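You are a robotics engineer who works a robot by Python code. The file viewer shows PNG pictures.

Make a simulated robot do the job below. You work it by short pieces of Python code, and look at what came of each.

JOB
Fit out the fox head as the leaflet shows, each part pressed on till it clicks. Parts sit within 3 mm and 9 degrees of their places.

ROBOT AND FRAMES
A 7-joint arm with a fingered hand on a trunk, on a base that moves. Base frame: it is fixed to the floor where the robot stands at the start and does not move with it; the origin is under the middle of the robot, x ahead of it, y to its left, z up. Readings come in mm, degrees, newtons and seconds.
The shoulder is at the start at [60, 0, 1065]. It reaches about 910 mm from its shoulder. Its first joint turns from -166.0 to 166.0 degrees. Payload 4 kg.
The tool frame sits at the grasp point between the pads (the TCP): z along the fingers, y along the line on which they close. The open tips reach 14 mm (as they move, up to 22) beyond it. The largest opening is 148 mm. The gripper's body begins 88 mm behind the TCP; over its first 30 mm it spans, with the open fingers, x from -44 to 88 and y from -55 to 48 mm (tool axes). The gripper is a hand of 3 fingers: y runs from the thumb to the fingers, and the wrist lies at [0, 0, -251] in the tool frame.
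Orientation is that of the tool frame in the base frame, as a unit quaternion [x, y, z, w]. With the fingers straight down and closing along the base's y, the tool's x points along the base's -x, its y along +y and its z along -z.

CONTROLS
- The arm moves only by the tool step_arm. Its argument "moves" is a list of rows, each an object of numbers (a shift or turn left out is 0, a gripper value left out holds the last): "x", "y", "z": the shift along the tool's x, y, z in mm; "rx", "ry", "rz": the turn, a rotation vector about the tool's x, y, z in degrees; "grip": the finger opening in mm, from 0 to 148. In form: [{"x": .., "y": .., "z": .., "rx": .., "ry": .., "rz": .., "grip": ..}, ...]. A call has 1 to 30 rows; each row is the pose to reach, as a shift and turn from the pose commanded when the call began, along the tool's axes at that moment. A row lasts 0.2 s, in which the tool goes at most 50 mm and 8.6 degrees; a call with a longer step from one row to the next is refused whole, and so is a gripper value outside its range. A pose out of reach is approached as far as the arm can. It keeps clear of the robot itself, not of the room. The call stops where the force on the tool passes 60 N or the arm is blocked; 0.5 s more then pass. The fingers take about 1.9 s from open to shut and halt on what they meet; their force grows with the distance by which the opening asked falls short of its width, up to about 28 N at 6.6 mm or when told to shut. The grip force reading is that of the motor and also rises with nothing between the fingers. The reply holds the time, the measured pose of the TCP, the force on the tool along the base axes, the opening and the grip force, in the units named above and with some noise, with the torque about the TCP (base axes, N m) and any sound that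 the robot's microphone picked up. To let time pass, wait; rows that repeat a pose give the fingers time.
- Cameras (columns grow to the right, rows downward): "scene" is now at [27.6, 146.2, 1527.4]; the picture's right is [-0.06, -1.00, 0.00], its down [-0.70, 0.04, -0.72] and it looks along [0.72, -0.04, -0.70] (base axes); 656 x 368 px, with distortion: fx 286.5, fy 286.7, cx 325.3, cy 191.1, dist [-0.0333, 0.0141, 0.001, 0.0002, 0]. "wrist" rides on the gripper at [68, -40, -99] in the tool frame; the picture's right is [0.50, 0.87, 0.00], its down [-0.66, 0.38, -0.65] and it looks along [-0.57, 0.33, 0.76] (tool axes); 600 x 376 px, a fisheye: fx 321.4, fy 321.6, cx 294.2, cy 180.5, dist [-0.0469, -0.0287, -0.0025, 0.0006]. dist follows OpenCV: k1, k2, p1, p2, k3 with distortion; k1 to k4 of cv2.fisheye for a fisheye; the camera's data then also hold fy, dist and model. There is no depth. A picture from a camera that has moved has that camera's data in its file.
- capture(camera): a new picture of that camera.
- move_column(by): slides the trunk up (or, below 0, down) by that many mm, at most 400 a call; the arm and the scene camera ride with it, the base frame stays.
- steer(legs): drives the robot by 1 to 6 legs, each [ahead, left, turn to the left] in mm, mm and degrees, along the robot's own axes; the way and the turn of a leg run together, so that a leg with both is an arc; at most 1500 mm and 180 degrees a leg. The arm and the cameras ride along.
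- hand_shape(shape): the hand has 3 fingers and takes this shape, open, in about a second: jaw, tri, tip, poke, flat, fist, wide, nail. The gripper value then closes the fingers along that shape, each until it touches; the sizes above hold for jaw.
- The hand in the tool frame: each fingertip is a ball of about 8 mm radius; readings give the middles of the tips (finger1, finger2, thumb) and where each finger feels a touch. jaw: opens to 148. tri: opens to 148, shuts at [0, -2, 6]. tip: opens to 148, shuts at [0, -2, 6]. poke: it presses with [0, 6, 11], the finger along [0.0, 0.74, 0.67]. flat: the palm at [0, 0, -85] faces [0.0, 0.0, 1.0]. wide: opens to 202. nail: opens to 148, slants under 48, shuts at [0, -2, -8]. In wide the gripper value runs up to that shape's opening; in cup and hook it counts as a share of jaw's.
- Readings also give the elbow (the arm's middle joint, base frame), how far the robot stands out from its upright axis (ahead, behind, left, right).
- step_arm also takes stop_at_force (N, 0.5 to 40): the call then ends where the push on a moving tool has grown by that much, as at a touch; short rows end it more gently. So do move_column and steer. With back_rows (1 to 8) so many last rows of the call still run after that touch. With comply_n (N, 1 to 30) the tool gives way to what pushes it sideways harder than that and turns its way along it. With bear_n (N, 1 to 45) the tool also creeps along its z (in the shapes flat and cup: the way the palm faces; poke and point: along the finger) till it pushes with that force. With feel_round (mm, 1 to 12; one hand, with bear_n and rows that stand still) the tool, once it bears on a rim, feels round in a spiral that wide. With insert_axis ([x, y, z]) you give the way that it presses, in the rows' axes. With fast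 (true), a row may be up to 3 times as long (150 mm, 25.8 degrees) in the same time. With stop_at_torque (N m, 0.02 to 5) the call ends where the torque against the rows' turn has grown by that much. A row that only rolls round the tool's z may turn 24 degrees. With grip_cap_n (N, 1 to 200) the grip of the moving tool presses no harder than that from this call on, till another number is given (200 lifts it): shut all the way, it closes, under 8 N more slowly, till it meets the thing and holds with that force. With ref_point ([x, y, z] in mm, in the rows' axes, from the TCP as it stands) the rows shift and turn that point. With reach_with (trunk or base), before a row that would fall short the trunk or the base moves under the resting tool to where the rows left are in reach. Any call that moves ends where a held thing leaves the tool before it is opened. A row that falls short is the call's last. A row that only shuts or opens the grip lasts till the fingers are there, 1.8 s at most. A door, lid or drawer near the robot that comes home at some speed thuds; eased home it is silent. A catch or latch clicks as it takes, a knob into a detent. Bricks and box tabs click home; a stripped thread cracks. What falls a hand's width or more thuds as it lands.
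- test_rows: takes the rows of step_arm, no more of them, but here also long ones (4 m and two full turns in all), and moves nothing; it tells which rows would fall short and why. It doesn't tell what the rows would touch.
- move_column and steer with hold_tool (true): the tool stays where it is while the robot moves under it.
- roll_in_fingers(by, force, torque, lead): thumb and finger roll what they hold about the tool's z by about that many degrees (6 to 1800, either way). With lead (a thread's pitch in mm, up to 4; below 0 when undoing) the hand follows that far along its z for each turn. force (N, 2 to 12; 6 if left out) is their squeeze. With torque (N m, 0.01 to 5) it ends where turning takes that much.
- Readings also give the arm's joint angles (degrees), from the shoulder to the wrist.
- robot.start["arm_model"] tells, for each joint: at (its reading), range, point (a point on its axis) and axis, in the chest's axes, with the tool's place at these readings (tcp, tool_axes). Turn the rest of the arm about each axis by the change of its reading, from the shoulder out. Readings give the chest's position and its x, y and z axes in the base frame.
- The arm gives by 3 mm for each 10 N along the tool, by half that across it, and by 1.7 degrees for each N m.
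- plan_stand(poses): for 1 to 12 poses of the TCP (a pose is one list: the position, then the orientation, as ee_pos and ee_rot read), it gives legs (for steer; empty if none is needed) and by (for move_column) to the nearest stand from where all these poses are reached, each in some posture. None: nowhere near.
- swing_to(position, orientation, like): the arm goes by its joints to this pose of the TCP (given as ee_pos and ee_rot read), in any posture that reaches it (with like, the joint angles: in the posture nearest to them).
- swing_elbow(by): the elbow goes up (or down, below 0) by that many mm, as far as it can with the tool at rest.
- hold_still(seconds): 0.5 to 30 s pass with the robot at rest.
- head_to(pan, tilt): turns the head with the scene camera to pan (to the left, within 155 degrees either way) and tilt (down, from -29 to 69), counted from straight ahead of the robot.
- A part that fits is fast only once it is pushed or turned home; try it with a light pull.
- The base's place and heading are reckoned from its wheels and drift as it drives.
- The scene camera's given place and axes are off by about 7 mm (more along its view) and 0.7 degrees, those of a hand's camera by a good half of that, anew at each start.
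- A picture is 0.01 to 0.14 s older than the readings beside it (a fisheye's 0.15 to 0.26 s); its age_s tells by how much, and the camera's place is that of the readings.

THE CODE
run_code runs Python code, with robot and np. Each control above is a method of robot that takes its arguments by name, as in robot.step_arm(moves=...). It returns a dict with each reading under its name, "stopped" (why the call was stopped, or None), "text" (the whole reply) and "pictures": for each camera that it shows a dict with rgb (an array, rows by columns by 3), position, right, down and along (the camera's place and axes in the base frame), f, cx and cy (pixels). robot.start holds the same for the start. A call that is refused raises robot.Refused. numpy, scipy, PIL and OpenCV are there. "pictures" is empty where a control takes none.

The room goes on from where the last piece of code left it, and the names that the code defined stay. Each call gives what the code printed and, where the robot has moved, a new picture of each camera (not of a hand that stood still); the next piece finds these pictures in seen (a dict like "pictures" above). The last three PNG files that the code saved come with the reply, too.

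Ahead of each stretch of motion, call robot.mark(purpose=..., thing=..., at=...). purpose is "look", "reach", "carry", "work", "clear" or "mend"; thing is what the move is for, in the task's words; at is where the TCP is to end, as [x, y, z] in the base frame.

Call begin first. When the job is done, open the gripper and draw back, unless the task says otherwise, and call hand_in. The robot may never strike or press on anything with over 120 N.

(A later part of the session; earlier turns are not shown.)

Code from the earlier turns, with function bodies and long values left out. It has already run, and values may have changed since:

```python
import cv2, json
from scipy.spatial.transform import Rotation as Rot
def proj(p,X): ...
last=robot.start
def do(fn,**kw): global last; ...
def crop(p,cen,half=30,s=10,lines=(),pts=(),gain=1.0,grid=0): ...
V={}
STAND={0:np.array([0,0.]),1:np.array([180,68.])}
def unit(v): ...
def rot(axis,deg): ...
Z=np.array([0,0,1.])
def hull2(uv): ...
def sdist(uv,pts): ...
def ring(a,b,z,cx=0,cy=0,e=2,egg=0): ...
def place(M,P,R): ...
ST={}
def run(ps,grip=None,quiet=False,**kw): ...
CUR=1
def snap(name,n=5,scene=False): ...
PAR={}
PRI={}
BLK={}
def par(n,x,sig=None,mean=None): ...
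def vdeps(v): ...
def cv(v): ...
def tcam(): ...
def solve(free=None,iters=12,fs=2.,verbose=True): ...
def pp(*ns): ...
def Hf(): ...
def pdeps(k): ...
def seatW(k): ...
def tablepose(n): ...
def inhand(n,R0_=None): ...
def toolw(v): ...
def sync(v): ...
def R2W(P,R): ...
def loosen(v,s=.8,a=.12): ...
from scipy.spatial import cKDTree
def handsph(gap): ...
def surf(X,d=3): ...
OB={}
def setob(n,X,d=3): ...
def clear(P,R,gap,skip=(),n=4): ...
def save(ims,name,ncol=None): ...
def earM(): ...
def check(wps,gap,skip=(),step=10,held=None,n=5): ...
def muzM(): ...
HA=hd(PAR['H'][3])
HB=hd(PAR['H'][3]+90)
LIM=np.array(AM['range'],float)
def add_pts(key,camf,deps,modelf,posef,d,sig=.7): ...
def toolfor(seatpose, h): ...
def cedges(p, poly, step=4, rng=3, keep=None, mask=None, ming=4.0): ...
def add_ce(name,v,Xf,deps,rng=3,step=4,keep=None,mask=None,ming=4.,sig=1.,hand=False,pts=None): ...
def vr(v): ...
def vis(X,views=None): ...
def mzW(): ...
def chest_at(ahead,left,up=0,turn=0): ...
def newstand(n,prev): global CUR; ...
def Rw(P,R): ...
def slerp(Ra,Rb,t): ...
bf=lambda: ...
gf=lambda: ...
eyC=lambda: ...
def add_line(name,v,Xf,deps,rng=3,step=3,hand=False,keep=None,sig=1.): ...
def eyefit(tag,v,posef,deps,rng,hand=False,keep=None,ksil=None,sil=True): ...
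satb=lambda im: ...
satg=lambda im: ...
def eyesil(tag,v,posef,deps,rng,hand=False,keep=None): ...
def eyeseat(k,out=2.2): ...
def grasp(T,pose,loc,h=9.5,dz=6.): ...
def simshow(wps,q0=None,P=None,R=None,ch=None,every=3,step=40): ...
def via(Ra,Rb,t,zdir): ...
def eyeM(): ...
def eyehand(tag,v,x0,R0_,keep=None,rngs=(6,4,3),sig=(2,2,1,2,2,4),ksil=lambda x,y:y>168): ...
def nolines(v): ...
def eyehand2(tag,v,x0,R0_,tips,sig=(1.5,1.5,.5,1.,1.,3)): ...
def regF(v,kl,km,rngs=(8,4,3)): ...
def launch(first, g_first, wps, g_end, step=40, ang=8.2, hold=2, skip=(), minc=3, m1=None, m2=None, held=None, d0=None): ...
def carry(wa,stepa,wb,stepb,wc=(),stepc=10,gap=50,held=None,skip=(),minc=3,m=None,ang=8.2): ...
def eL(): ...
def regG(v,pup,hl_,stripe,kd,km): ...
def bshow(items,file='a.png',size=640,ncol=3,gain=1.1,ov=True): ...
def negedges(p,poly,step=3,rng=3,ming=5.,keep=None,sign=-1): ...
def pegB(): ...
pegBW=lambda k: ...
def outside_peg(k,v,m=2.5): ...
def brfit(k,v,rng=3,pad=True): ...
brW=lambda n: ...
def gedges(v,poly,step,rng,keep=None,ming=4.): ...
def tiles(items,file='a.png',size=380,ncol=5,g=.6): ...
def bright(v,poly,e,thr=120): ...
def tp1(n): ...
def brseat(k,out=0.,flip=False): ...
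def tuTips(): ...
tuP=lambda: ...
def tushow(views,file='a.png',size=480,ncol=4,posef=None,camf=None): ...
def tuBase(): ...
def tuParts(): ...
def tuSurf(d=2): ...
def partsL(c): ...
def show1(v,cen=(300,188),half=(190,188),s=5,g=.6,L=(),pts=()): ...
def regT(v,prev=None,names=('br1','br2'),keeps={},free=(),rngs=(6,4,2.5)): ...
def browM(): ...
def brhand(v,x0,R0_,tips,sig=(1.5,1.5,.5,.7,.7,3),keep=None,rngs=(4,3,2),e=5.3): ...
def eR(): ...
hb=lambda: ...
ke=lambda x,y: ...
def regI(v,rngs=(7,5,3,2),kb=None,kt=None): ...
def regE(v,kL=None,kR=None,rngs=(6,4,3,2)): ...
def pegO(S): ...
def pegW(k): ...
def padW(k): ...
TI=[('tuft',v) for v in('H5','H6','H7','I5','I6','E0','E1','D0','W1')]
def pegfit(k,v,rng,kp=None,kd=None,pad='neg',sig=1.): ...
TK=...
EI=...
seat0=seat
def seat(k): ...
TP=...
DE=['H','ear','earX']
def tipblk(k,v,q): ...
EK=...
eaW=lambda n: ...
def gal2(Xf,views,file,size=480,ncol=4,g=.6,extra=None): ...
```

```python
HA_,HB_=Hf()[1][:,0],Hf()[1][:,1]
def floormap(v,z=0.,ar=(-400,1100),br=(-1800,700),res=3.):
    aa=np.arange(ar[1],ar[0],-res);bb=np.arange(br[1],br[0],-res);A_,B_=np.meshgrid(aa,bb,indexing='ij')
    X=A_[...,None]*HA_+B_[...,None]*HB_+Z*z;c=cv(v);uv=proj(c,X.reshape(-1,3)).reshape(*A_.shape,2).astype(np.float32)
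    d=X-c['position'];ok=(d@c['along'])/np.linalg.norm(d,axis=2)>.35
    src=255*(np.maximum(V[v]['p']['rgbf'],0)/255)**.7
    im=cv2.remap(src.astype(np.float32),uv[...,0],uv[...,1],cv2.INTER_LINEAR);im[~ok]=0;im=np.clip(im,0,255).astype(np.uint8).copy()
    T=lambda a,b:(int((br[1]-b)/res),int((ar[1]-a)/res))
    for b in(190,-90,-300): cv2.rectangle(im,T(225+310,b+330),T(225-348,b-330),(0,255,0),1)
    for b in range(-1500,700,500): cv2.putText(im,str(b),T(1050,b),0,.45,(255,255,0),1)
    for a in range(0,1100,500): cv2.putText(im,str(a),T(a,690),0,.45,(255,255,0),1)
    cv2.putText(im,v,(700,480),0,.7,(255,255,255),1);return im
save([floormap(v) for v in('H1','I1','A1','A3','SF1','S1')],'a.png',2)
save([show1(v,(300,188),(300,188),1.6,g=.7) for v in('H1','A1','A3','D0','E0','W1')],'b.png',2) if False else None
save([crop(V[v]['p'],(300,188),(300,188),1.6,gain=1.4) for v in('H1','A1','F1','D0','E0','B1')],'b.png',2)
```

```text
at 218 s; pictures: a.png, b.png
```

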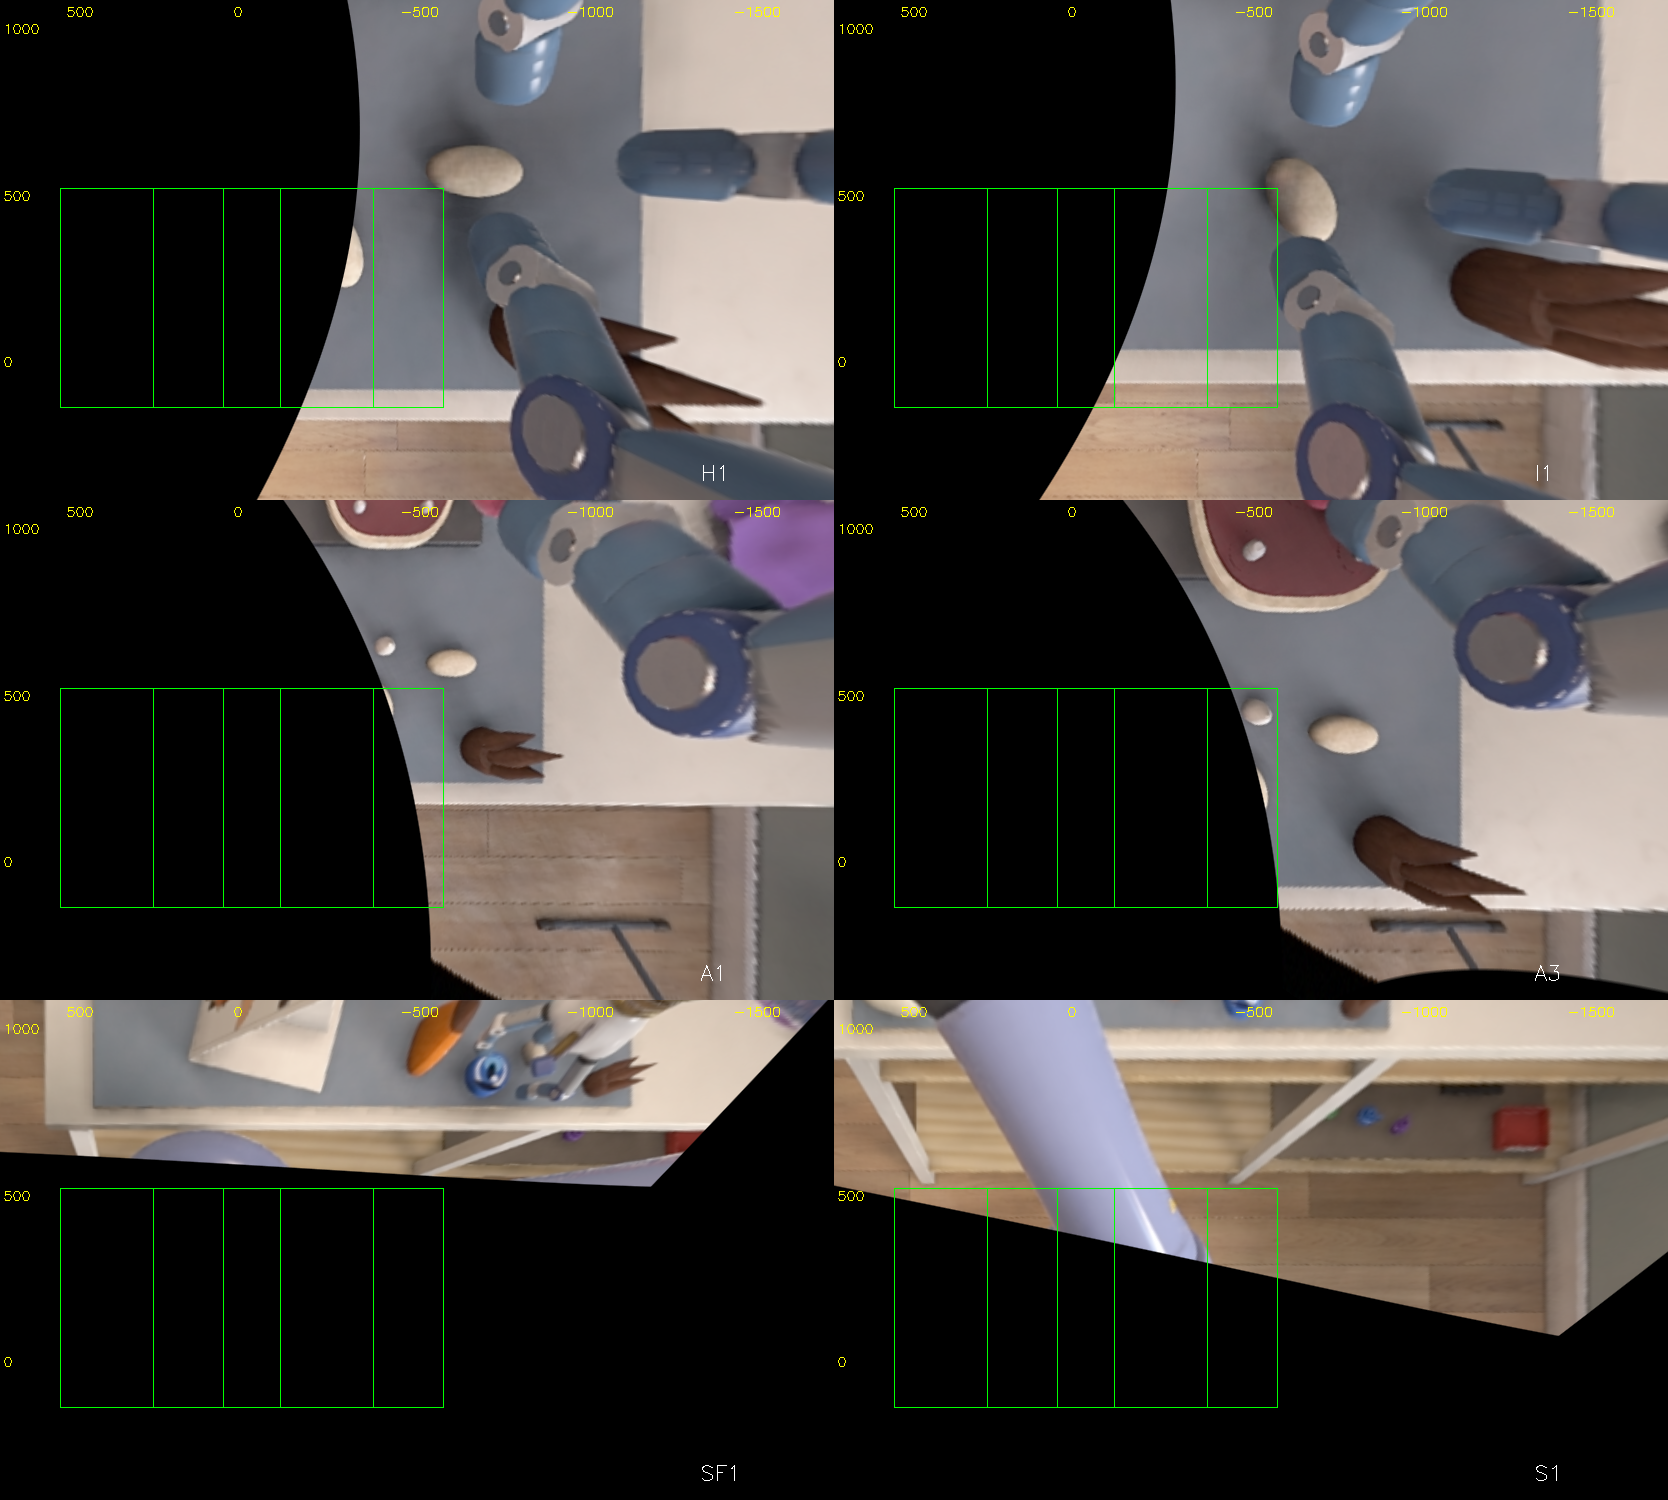

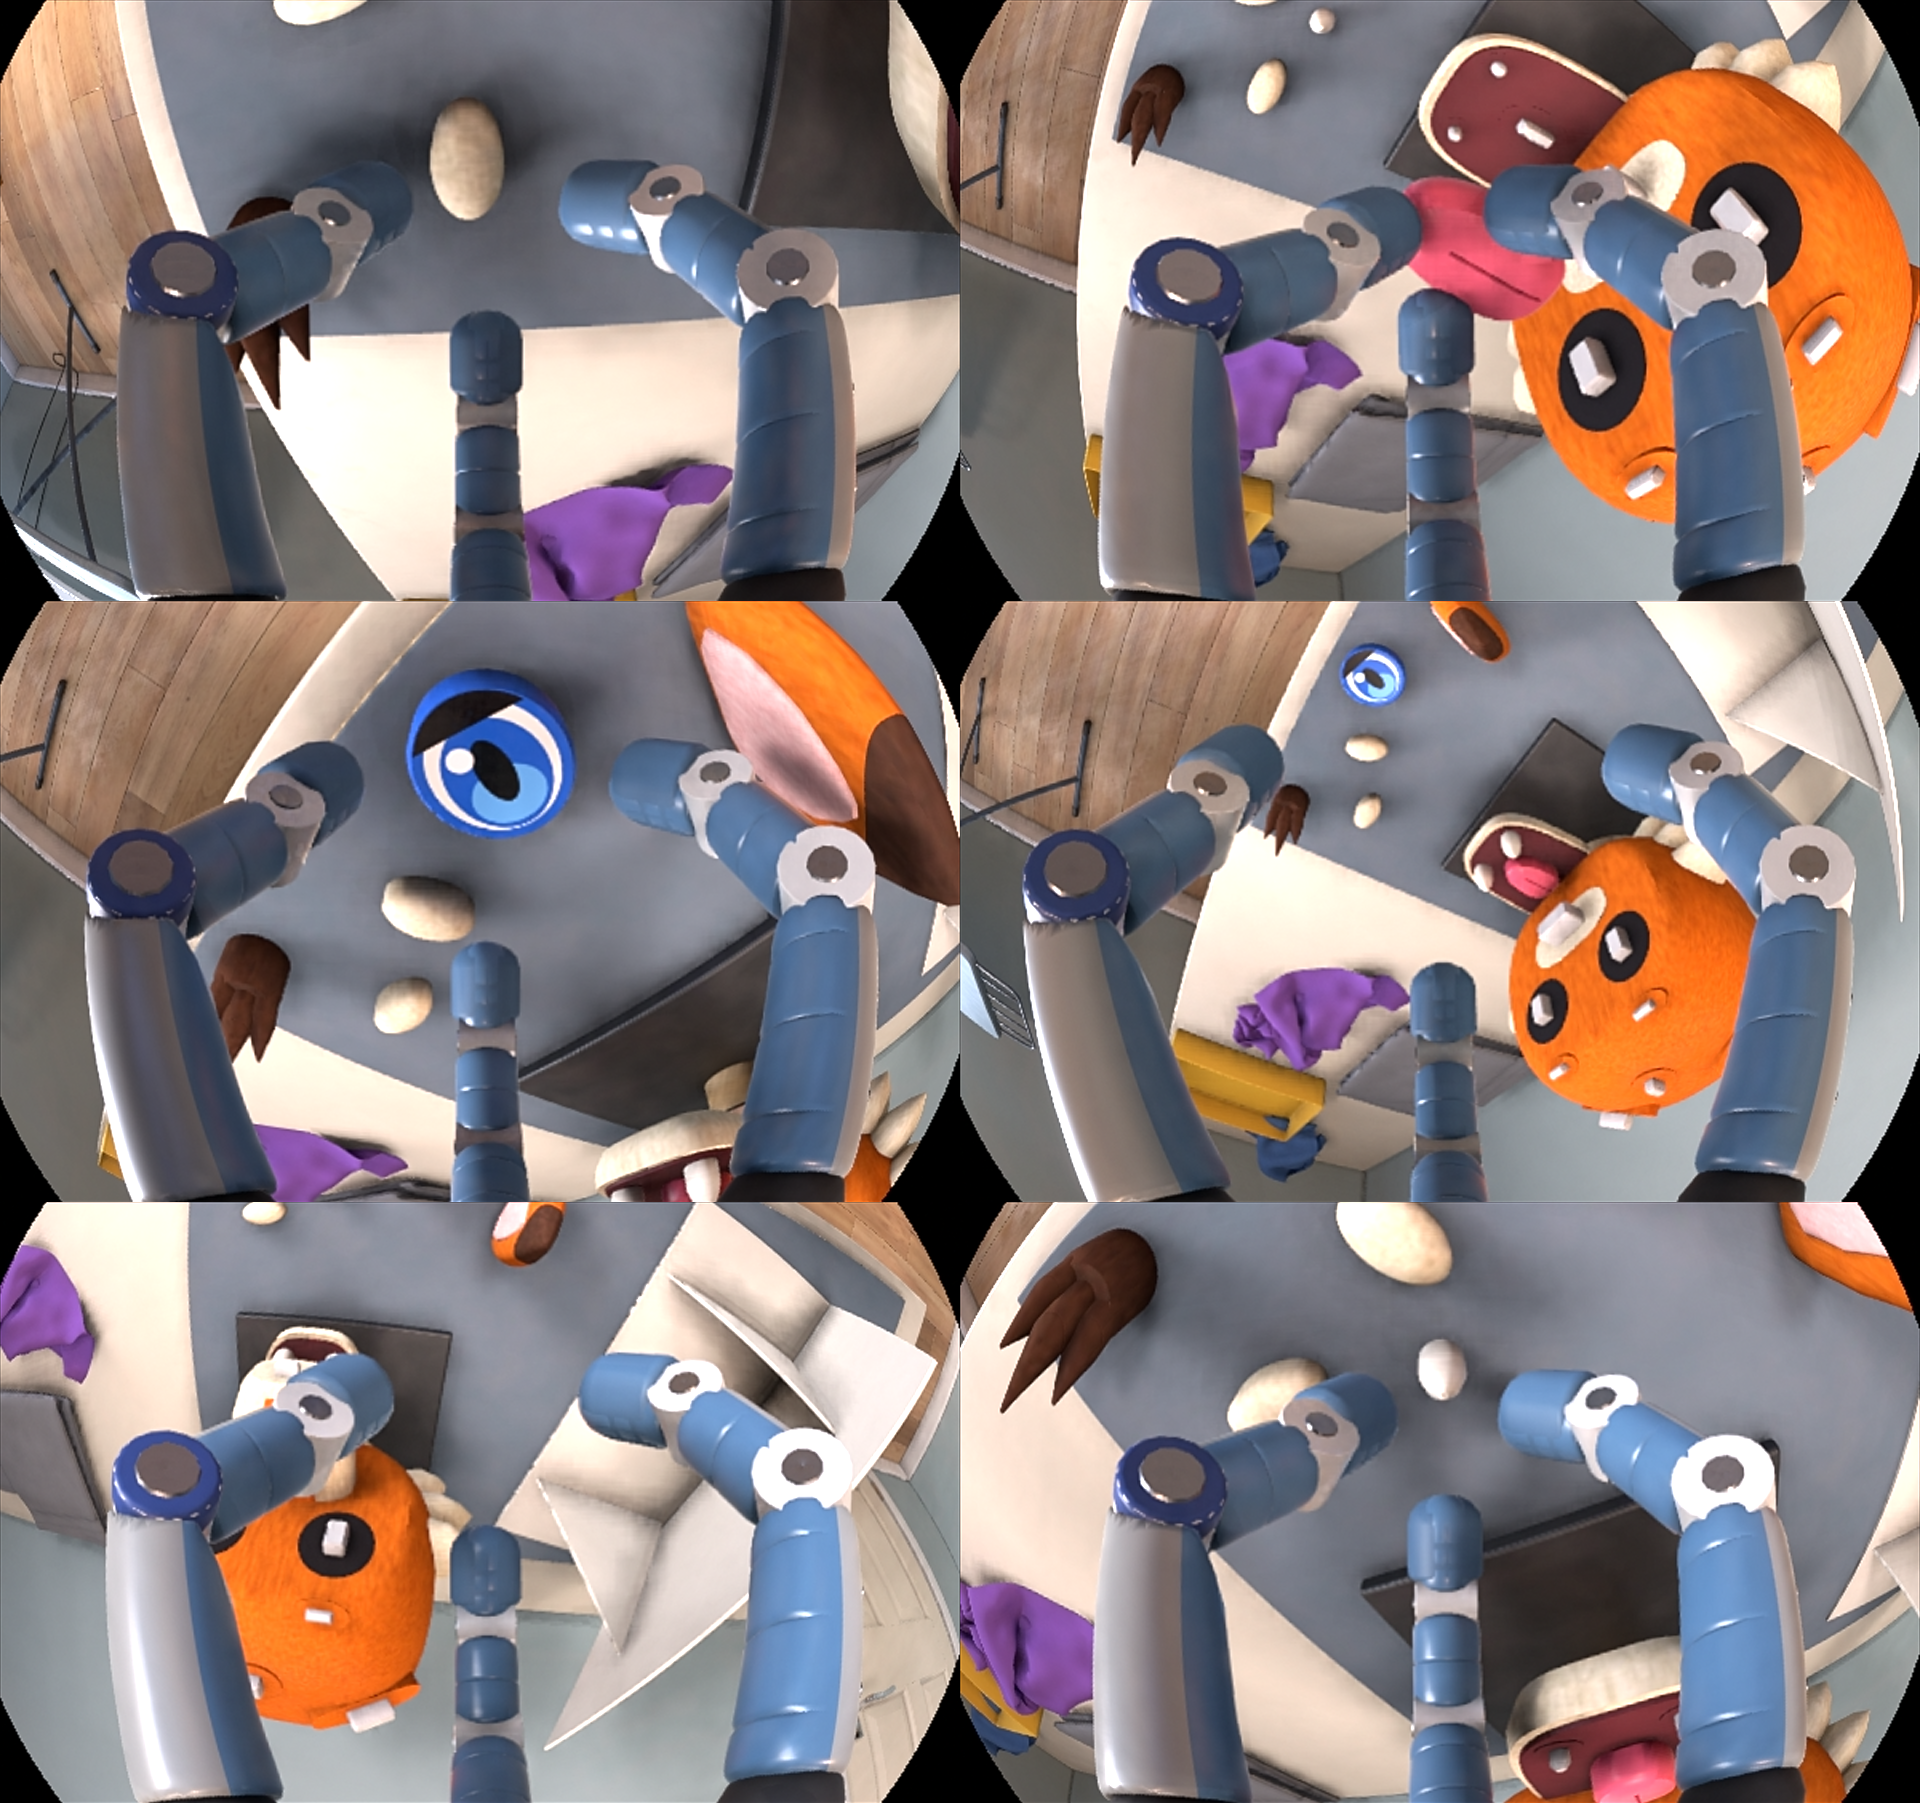

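```python
print(STAND,CUR)
OB['tuft']=cKDTree(place(tuSurf(1.5),*tuP()))
TU=cKDTree(surf(np.vstack([ring(17.75,17.75,0),ring(17.75,17.75,20)]),.5))
def tuseat(out=0.):
    P,R=seatW('tuft');return P+R[:,2]*out,R
print(seatW('tuft'))
for loc in(240,180,300,0):
    Pg,Rg,h,gap=grasp(TU,tablepose('tu1'),loc,11.5)
    S,lab=handsph(gap);X=place(S[:,:3],Pg,Rg);m=S[:,2]<-8
    Pi,Ri=toolfor(tuseat(),h)
    print(loc,round(np.degrees(np.arctan2(-Rg[1,1],-Rg[0,1]))),round(gap,1),'links',round((OB['tuft'].query(X[m])[0]-S[m,3]).min(),1),[min(clear(Pg+Z*d,Rg,g,('mat',),1)[0][0] for d in range(2,70,4)) for g in(56,64,72,80)],clear(Pi,Ri,gap,('peg_tuft',),2),clear(Pi,Ri,gap+30,('peg_tuft',),2))
```

```text
{0: array([0., 0.]), 1: array([180.,  68.]), 2: array([189.7, 222.6])} 2
(array([ 842.35,  -94.12, 1092.95]), array([[-0.98,  0.16, -0.08],
       [-0.16, -0.99, -0.01],
       [-0.08,  0.  ,  1.  ]]))
240 172 34.1 links 2.7 [-3.7, 0.2, 4.2, 4.5] [(2.9, 'skull', 'th0'), (34.2, 'browR', 'f20')] [(4.6, 'skull', 'th0'), (23.4, 'peg_earL', 'th0')]
180 112 34.1 links 0.3 [4.1, 4.5, 4.5, 4.5] [(3.0, 'skull', 'th0'), (33.2, 'browL', 'f20')] [(4.4, 'skull', 'th0'), (25.0, 'browL', 'f20')]
300 -128 34.1 links 0.3 [4.1, 4.5, 4.5, 4.5] [(3.0, 'skull', 'f10'), (33.2, 'browL', 'th0')] [(4.4, 'skull', 'f10'), (25.0, 'browL', 'th0')]
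0 -68 34.1 links 2.7 [-3.7, 0.2, 4.2, 4.5] [(2.9, 'skull', 'f10'), (34.2, 'browR', 'th0')] [(4.6, 'skull', 'f10'), (23.4, 'peg_earL', 'f10')]
at 218 s; pictures: none, as the robot has not moved
```

```python
Pg,Rg,hT,gapT=grasp(TU,tablepose('tu1'),240,11.5)
Pn,Rn=R2W(ST['P'],ST['R']);N=seatW('brL')[1][:,2]
SH=185.
P1=Pg+Z*175+HB*SH
first=[(Pn-N*2,Rn),(Pn-N*1,Rn),(Pn+N*9,Rn),(Pn+N*22,Rn)]
wps=[(Pn+N*50-HA*25,slerp(Rn,Rg,.15)),(np.array([635,-62,1075.]),slerp(Rn,Rg,.65)),(P1,Rg)]
print(P1);check([Rw(*x) for x in first[2:]+wps],50)
q=simshow([Rw(*x) for x in first[1:]+wps])
ch3=chest_at(0,-SH);print('pick')
q=simshow([Rw(Pg,Rg),Rw(Pg+Z*110,Rg)],q,*Rw(Pg+Z*175,Rg),ch=ch3)
ch3u=chest_at(0,-SH,88);Pi,Ri=toolfor(tuseat(),hT);Nt=seatW('tuft')[1][:,2]
w2=[(np.array([640,-190,1110.]),slerp(Rg,Ri,.4)),(Pi+Nt*40-HA*80,slerp(Rg,Ri,.9)),(Pi+Nt*25-HA*35,Ri),(Pi,Ri)]
print('place');q=simshow([Rw(*x) for x in w2],q,*Rw(Pg+Z*198,Rg),ch=ch3u)
for s in np.linspace(0,1,6): print(clear(P1-HB*SH*s,Rg,76,(),2))
```

```text
[ 551.86  -58.71 1000.5 ]
30 [(12.2, 'browL', 'th0', 0), (15.6, 'eyeL', 'th0', 0), (19.6, 'skull', 'f20', 0), (44.1, 'peg_tuft', 'f20', 0), (54.6, 'browR', 'th0', 0)]
    2 [ 689.  -59. 1103.] [-65. -46. -82. 103. -50.  51. -24.] [ 220.   -8. 1302.] 
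    5 [ 634.  -61. 1071.] [-68. -41. -88. 101. -45.  66. -12.] [ 238.    9. 1320.] 
    8 [ 552.  -58. 1000.] [-69. -41. -97. 106. -43.  74.   0.] [ 240.    6. 1317.] 
pick
    1 [ 581. -241.  929.] [ -72.  -45. -105.  111.  -49.   65.    5.] [ 280. -199. 1295.] 
    4 [ 581. -241.  848.] [ -78.  -52. -114.  114.  -59.   57.   11.] [ 300. -226. 1261.] 
    7 [ 581. -241.  936.] [ -72.  -45. -104.  111.  -49.   66.    4.] [ 279. -197. 1298.] 
place
    2 [ 613. -213. 1070.] [ -76.  -39. -103.  106.  -40.   69.   26.] [ 299. -173. 1408.] 
    5 [ 649. -184. 1112.] [ -83.  -35. -104.  100.  -34.   72.   49.] [ 324. -150. 1424.] 
    8 [ 700. -148. 1130.] [ -95.  -35. -109.   93.  -32.   74.   75.] [ 365. -137. 1424.] 
    11 [ 754. -114. 1146.] [-109.  -37. -114.   83.  -33.   77.  102.] [ 410. -123. 1415.] 
    14 [ 841.  -95. 1110.] [-127.  -49. -122.   65.  -40.   80.  118.] [ 495. -112. 1360.] 
[(66.4, 'ea2', 'f10'), (105.5, 'nose', 'f20')]
[(85.0, 'ea2', 'f10'), (100.4, 'nose', 'f10')]
[(84.5, 'nose', 'f10'), (103.3, 'muzzle', 'f10')]
[(79.1, 'nose', 'f10'), (100.8, 'muzzle', 'f10')]
[(83.5, 'nose', 'f10'), (102.7, 'muzzle', 'f10')]
[(98.2, 'nose', 'f10'), (112.8, 'muzzle', 'f10')]
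at 218 s; pictures: none, as the robot has not moved
```

```python
print(LIM.T)
r=launch(first,36,wps,76,step=42,minc=.5,skip=('browL',),m1=dict(purpose='clear',thing='second cream brow',at=Rw(*first[-1])[0].tolist()),m2=dict(purpose='reach',thing='brown tuft',at=Rw(Pg,Rg)[0].tolist()))
snap('J0',3,True)
print(last['robot x, y, heading'])
r=do('steer',legs=[[0,-SH,0]]);print(r['text'])
newstand(3,2);snap('J1',4,True)
```

```text
[[-164.  -84. -147.    2. -164. -115. -172.]
 [ 164.  118.  147.  147.  164.  115.  172.]]
4 11 clear [(6.0, 'eyeL', 'th0'), (6.7, 'eyeL', 'th0'), (15.4, 'eyeL', 'th0')]
end [-69. -41. -97. 106. -43.  74.   1.] [ 240.    6. 1317.]
every row is in reach
{'stopped': None, 'ee_pos': [552.9, -58.5, 1001.8], 'ee_rot': [0.752, 0.659, 0.001, 0.0], 'ft_force': [0.5, 0.5, -0.4], 'ft_torque': [0.0, -0.01, 0.01], 'finger_gap': 75.4, 'gripper_force': 0.1, 'joint angles': [-70.1, -37.2, -101.0, 105.0, -38.7, 71.3, -2.7], 'elbow': [246.0, 20.1, 1330.6]}
['mean force: [-0.3, 0.13, -0.31]', "joints allow a turn about the tool's z of: [200.0, -190.0]"]
err [ 1.01 -0.32  0.82] [-0.01 -0.05 -0.09] tips [[38.9, 22.7, 5.7], [-39.3, 22.9, 5.4], [0.0, -46.3, 6.1]]
elbow [ 246.17   19.48 1328.97] [(195, 'leaflet', 'upper'), (221, 'browL', 'fore')]
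[191.4, 221.7, 9.1]
time_s: 223.3
ee_pos: [580.6, -237.0, 1002.0]
ee_rot: [0.753, 0.658, 0.001, 0.001]
ft_force: [-0.1, 0.3, 0.2]
ft_torque: [-0.04, -0.01, 0.02]
finger_gap: 75.4
gripper_force: 0.1
shape: jaw
fingertips: [[38.9, 22.7, 5.7], [-39.3, 22.9, 5.4], [0.0, -46.3, 6.1]]
joint angles: [-70.1, -37.2, -101.0, 105.0, -38.7, 71.4, -2.7]
elbow: [272.6, -160.5, 1326.6]
trunk travel left (down, up): [-500.0, 90.0]
robot x, y, heading: [218.5, 44.9, 8.9]
stands out: [376.0, 348.0, 329.0, 411.0]
chest position: [219.0, 44.2, 1065.3]
chest axes: [[0.9879, 0.1549, 0.0], [-0.1549, 0.9879, -0.0008], [-0.0002, 0.0008, 1.0]]
head pan, tilt: [-3.2, 44.2]
at 223 s; pictures: scene, wrist
```

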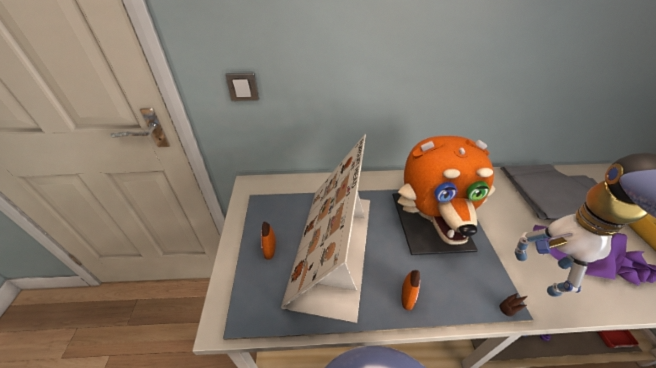

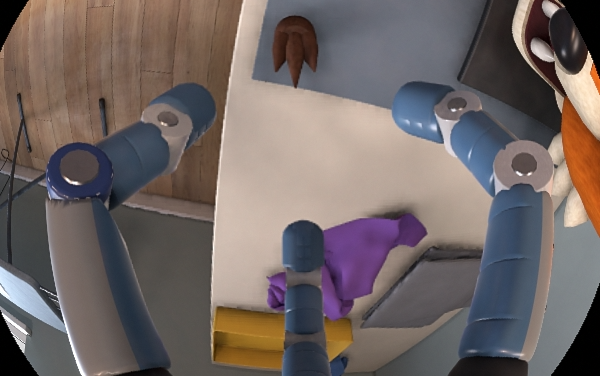

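```python
v='J1';c=cv(v)
Lp=proj(c,np.vstack([place(tuTips(),*tuP()),PAR['LmatNR'],PAR['LplFR']]));print(Lp)
L=[hull2(proj(c,X))[0] for X in (place(tuBase(),*tuP()),place(muzM(),*mzW()))]
save([show1(v,(290,55),(50,50),9,L=L,pts=Lp),show1(v,(520,60),(80,60),6,L=L,pts=Lp)],'a.png',2)
```

```text
[[277.96  75.7 ]
 [297.67  91.32]
 [316.9   75.52]
 [254.09  81.21]
 [458.61  85.7 ]]
at 223 s; pictures: a.png
```

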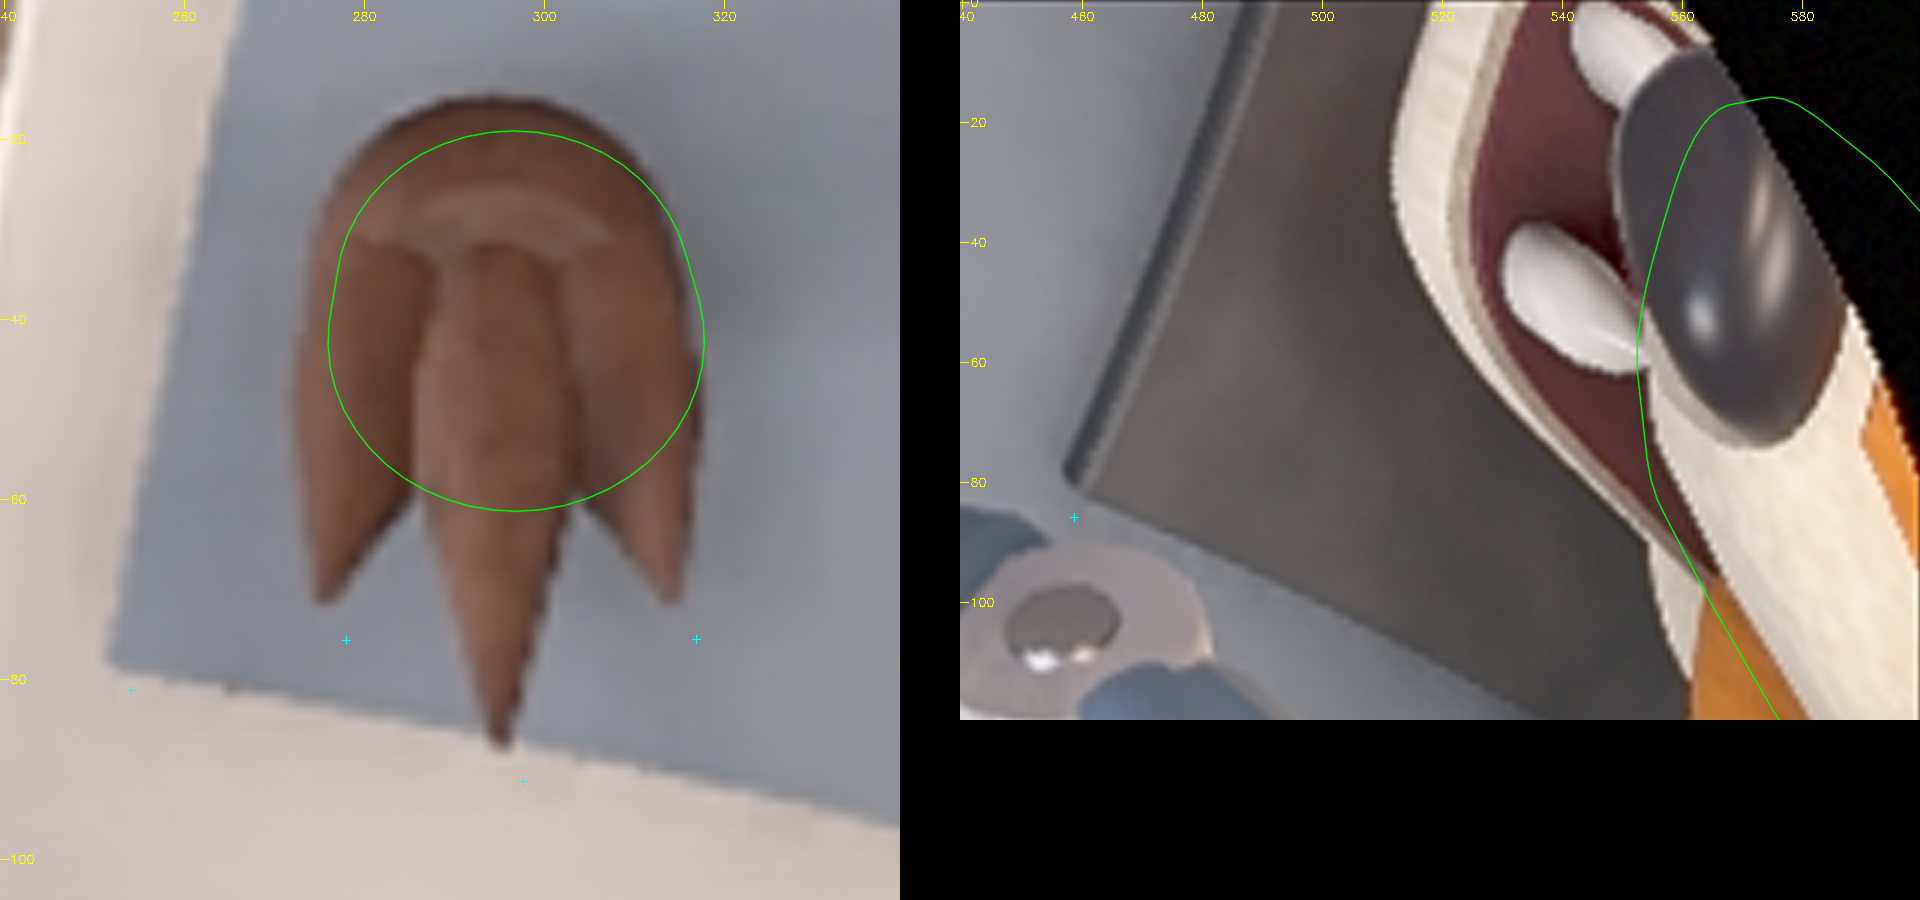

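```python
add_pts('tuT_J1',lambda:cv('J1'),vdeps('J1')+['tu1','tuT'],tuTips,tuP,{0:(275.6,71.3),1:(295,87.5),2:(314,71.3)},.7)
BLK['Lm_J1']=(vdeps('J1'),lambda:(proj(cv('J1'),np.array([PAR['LmatNR'],PAR['LplFR']]))-[(251.2,78.2),(460.3,81.3)]).ravel()/1.)
loosen('J1',1.,.15);solve(['d3','vJ1'],verbose=False)
for rng in(3,2):
    add_ce('tuB','J1',lambda:place(tuBase(),*tuP()),['tu1','tuB','brZ'],pts=gedges('J1',hull2(proj(cv('J1'),place(tuBase(),*tuP())))[0],3,rng,lambda x,y:y<33))
    solve(['d3','vJ1','tu1','tuT','tuB'])
pp('d3','vJ1','tu1','tuT','tuB');vr('J1')
OB['tuft']=cKDTree(place(tuSurf(1.5),*tuP()))
Pg,Rg,hT,gapT=grasp(TU,tablepose('tu1'),240,11.5);print(toolw('J1')[0],Pg)
ds=(140,103,72,50,34,21,12,6,2.5,1.5,1.5);gs=(76,76,76,76,74,68,61,55,51,50,50)
print([clear(Pg+Z*d,Rg,g,('mat',),1)[0][0] for d,g in zip(ds,gs)])
sync('J1')
robot.mark(purpose='reach',thing='brown tuft',at=Rw(Pg,Rg)[0].tolist())
r=run([Rw(Pg+Z*d,Rg) for d in ds],list(gs))
v='J2';snap(v,4);loosen(v,3,.25)
save([show1(v,(300,170),(90,100),7,L=[hull2(proj(cv(v),place(tuBase(),*tuP())))[0]],pts=proj(cv(v),place(tuTips(),*tuP())))],'a.png')
```

```text
cost 73.9 iters 3 N 23
cost 74.0 iters 1 N 23
d3 [ 3.33 -2.62 -0.1 ] +- [1.72 1.94 0.26]
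vJ1 [ 0.22 -0.22  0.54  0.   -0.03  0.02] +- [0.98 0.91 0.9  0.15 0.15 0.14]
tu1 [ 581.2  -241.34  -67.85] +- [0.09 0.23 0.4 ]
tuT [20.49 15.58 45.41 30.16 55.46] +- [0.39 0.16 0.3  0.52 0.42]
tuB [17.71 17.79 11.   14.   25.   18.35] +- [0.27 0.08 2.   2.   2.   1.69]
{'tuT_J1': 0.4, 'Lm_J1': 1.1, 'ce_tuB_J1': 0.1}
[ 583.45 -240.75 1002.02] [ 581.2  -241.33  825.5 ]
[86.7, 52.6, 23.5, 7.4, 5.7, 5.2, 4.8, 5.4, 5.0, 4.0, 4.0]
{'stopped': None, 'ee_pos': [578.5, -237.2, 826.3], 'ee_rot': [0.753, 0.658, 0.0, -0.002], 'ft_force': [-0.2, -0.4, -0.1], 'ft_torque': [0.02, 0.01, 0.0], 'finger_gap': 48.3, 'gripper_force': 0.2, 'joint angles': [-81.7, -50.6, -120.7, 114.5, -57.8, 51.5, 9.9], 'elbow': [312.4, -220.3, 1262.9]}
["joints allow a turn about the tool's z of: [180.0, -190.0]"]
err [ 0.12  1.   -0.53] [0.19 0.05 0.04] tips [[27.9, 17.2, 5.7], [-28.0, 14.9, 6.1], [0.2, -33.2, 5.5]]
at 226 s; pictures: scene, wrist, a.png
```

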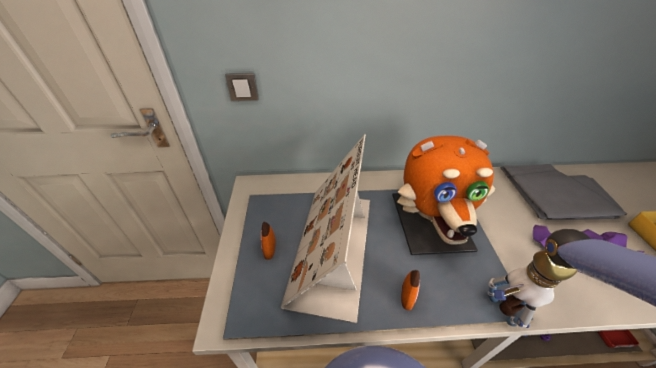

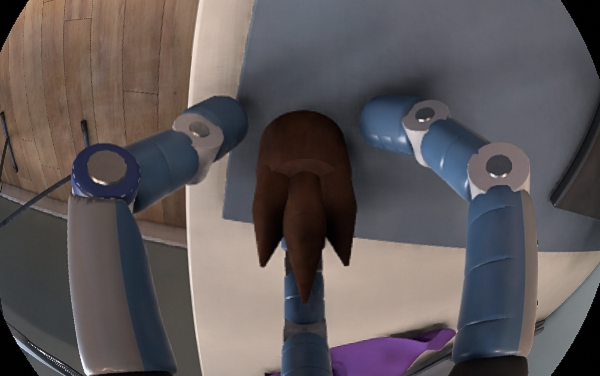

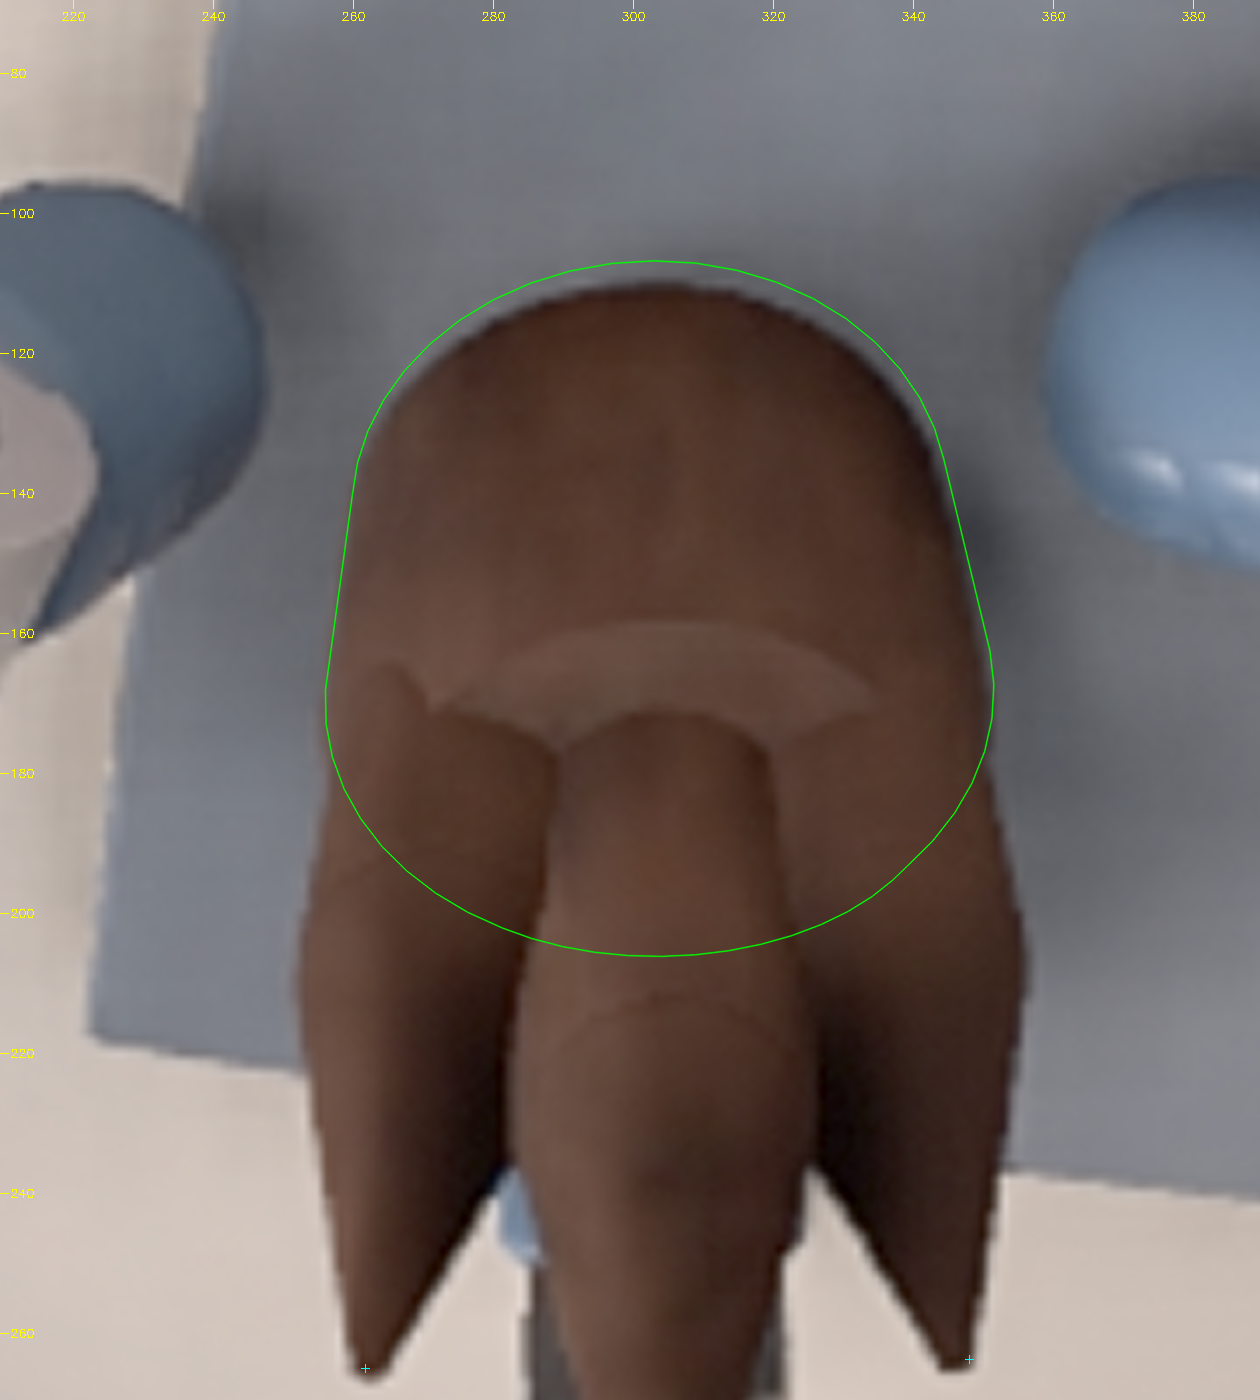

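```python
def tipfind(v,q,d,ln=8,thr=None):
    # end of a dark spike along direction d near q
    Y=V[v]['p']['rgbf'];return None
par('tuB',[17.7,17.9,17.0,14.,23.,18.4],[2,2,2,2,3,3.])
def tuBase(): r0,r1,r2,r3,h,h1=PAR['tuB'];return np.vstack([ring(r0,r0,0),ring(r3,r3,h),ring(r1,r1,h1*.5),ring(r2,r2,h1)])
add_pts('tuT_J2',lambda:cv('J2'),vdeps('J2')+['tu1','tuT'],tuTips,tuP,{0:(262.5,266),2:(346,264.7)},.7)
BLK['Lm_J2']=(vdeps('J2'),lambda:(proj(cv('J2'),np.array([PAR['LmatNR']]))-[(222.2,218.3)]).ravel()/1.5)
for rng in(4,2):
    add_ce('tuB','J2',lambda:place(tuBase(),*tuP()),['tu1','tuB','brZ'],pts=gedges('J2',hull2(proj(cv('J2'),place(tuBase(),*tuP())))[0],3,rng,lambda x,y:y<172))
    solve(['vJ2','tu1','tuT','tuB'])
pp('vJ2','tu1','tuT','tuB');vr('J2')
Pg,Rg,hT,gapT=grasp(TU,tablepose('tu1'),240,11.5);print(toolw('J2')[0],Pg,np.degrees(Rot.from_matrix(toolw('J2')[1]@Rg.T).as_rotvec()))
save([show1(v,(300,205),(80,105),7,pts=proj(cv(v),place(tuTips(),*tuP())))],'a.png')
```

```text
cost 71.3 iters 3 N 20
cost 71.2 iters 1 N 20
vJ2 [ 0.12 -0.95 -1.45 -0.03  0.03 -0.02] +- [0.52 0.55 0.42 0.24 0.23 0.2 ]
tu1 [ 581.26 -241.36  -67.95] +- [0.06 0.14 0.32]
tuT [20.52 15.45 45.3  30.12 55.46] +- [0.3  0.12 0.27 0.45 0.4 ]
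tuB [17.74 17.89 17.94 14.   23.   18.78] +- [0.1  0.11 0.16 2.   3.   1.66]
{'tuT_J2': 0.4, 'Lm_J2': 0.4, 'ce_tuB_J2': 0.2}
[ 580.87 -238.9   827.07] [ 581.26 -241.35  825.5 ] [0.14 0.02 0.17]
at 226 s; pictures: a.png
```

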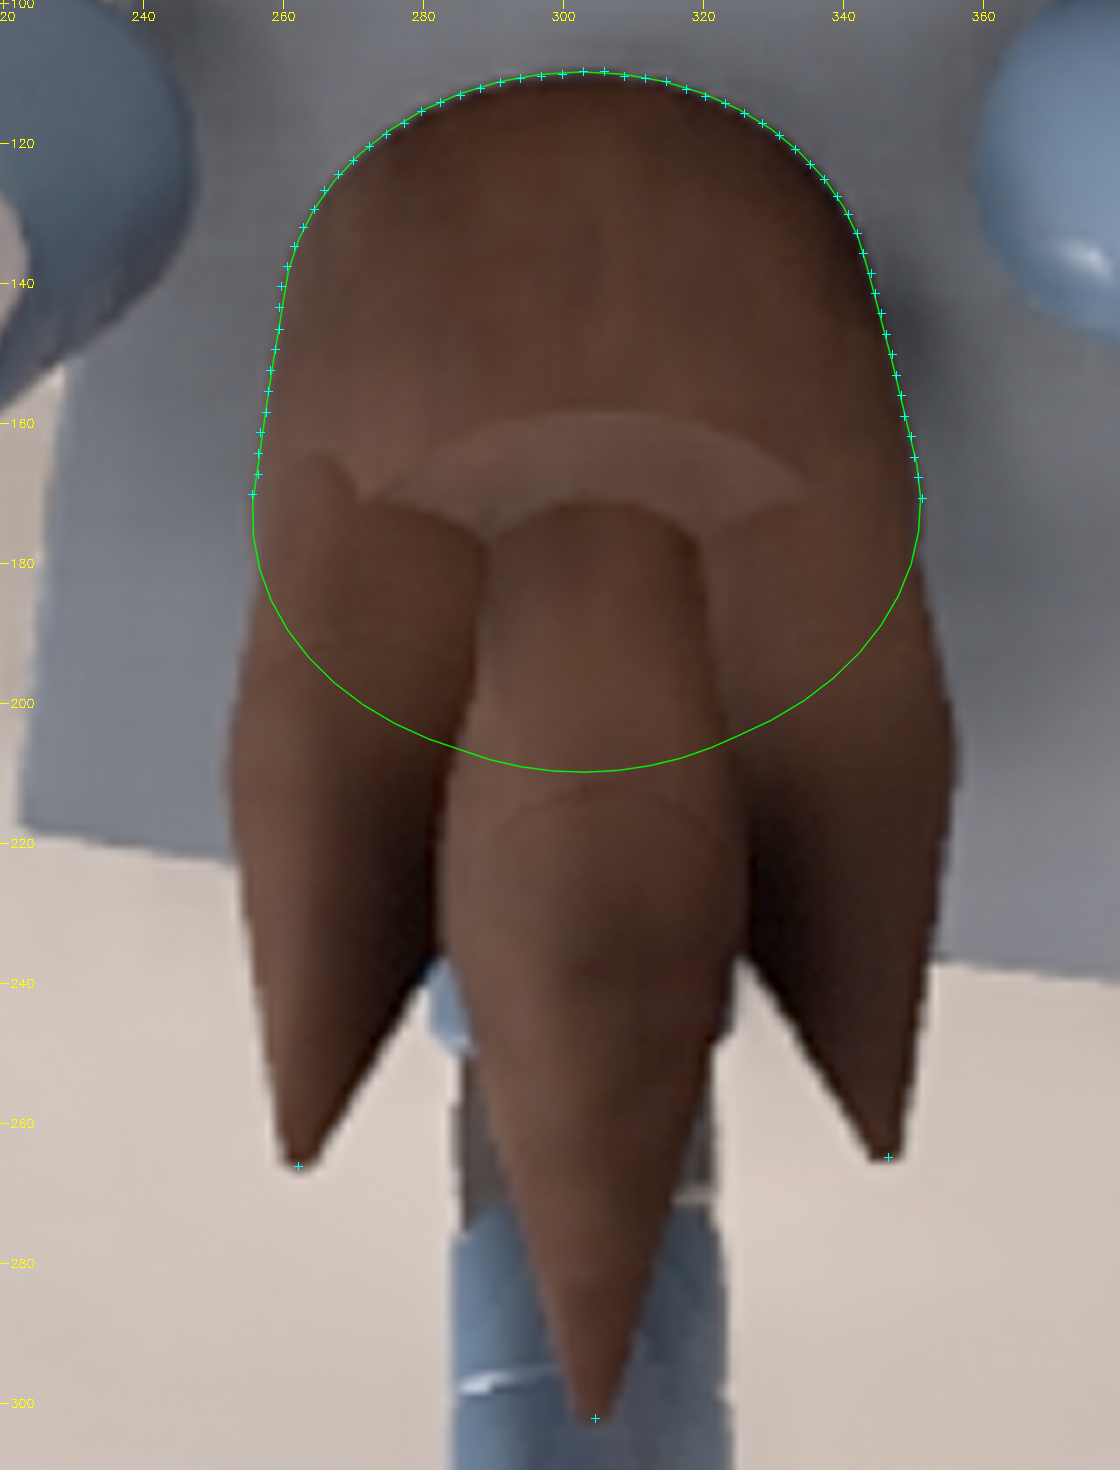

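```python
sync('J2')
r=run([Rw(Pg-Z*.3,Rg)]*5,[47,44,40,0,0],grip_cap_n=12)
print(r.get('touch'),r['fingertips']);v='J3';snap(v,5)
RT1=hT[1];par('hJ3',np.r_[0,0,18.,0,0,0],[1.5,1.5,.7,1,1,3]);hf=lambda:inhand('hJ3',RT1)
save([show1(v,(300,205),(80,110),7,L=[hull2(proj(tcam(),place(tuBase(),*hf())))[0]],pts=proj(tcam(),place(tuTips(),*hf())))],'a.png')
```

```text
{'stopped': None, 'ee_pos': [577.8, -240.8, 825.6], 'ee_rot': [0.753, 0.658, 0.0, -0.002], 'ft_force': [0.0, 0.3, 0.0], 'ft_torque': [-0.01, 0.03, -0.01], 'finger_gap': 33.8, 'gripper_force': 12.0, 'joint angles': [-81.6, -50.9, -121.0, 114.2, -58.1, 51.5, 9.7], 'elbow': [313.5, -220.0, 1260.9]}
['mean force: [0.0, -0.07, 0.11]', 'touch: [[15.1, 9.0, 5.4], [-15.5, 9.2, 5.8], [0.3, -17.7, 4.7]]', "joints allow a turn about the tool's z of: [180.0, -190.0]"]
err [-0.69 -1.72 -0.91] [0.14 0.09 0.12] tips [[20.2, 12.7, 5.4], [-20.3, 12.2, 5.2], [0.5, -22.8, 5.3]]
[[15.1, 9.0, 5.4], [-15.5, 9.2, 5.8], [0.3, -17.7, 4.7]] [[20.2, 12.7, 5.4], [-20.3, 12.2, 5.2], [0.5, -22.8, 5.3]]
at 228 s; pictures: scene, wrist, a.png
```

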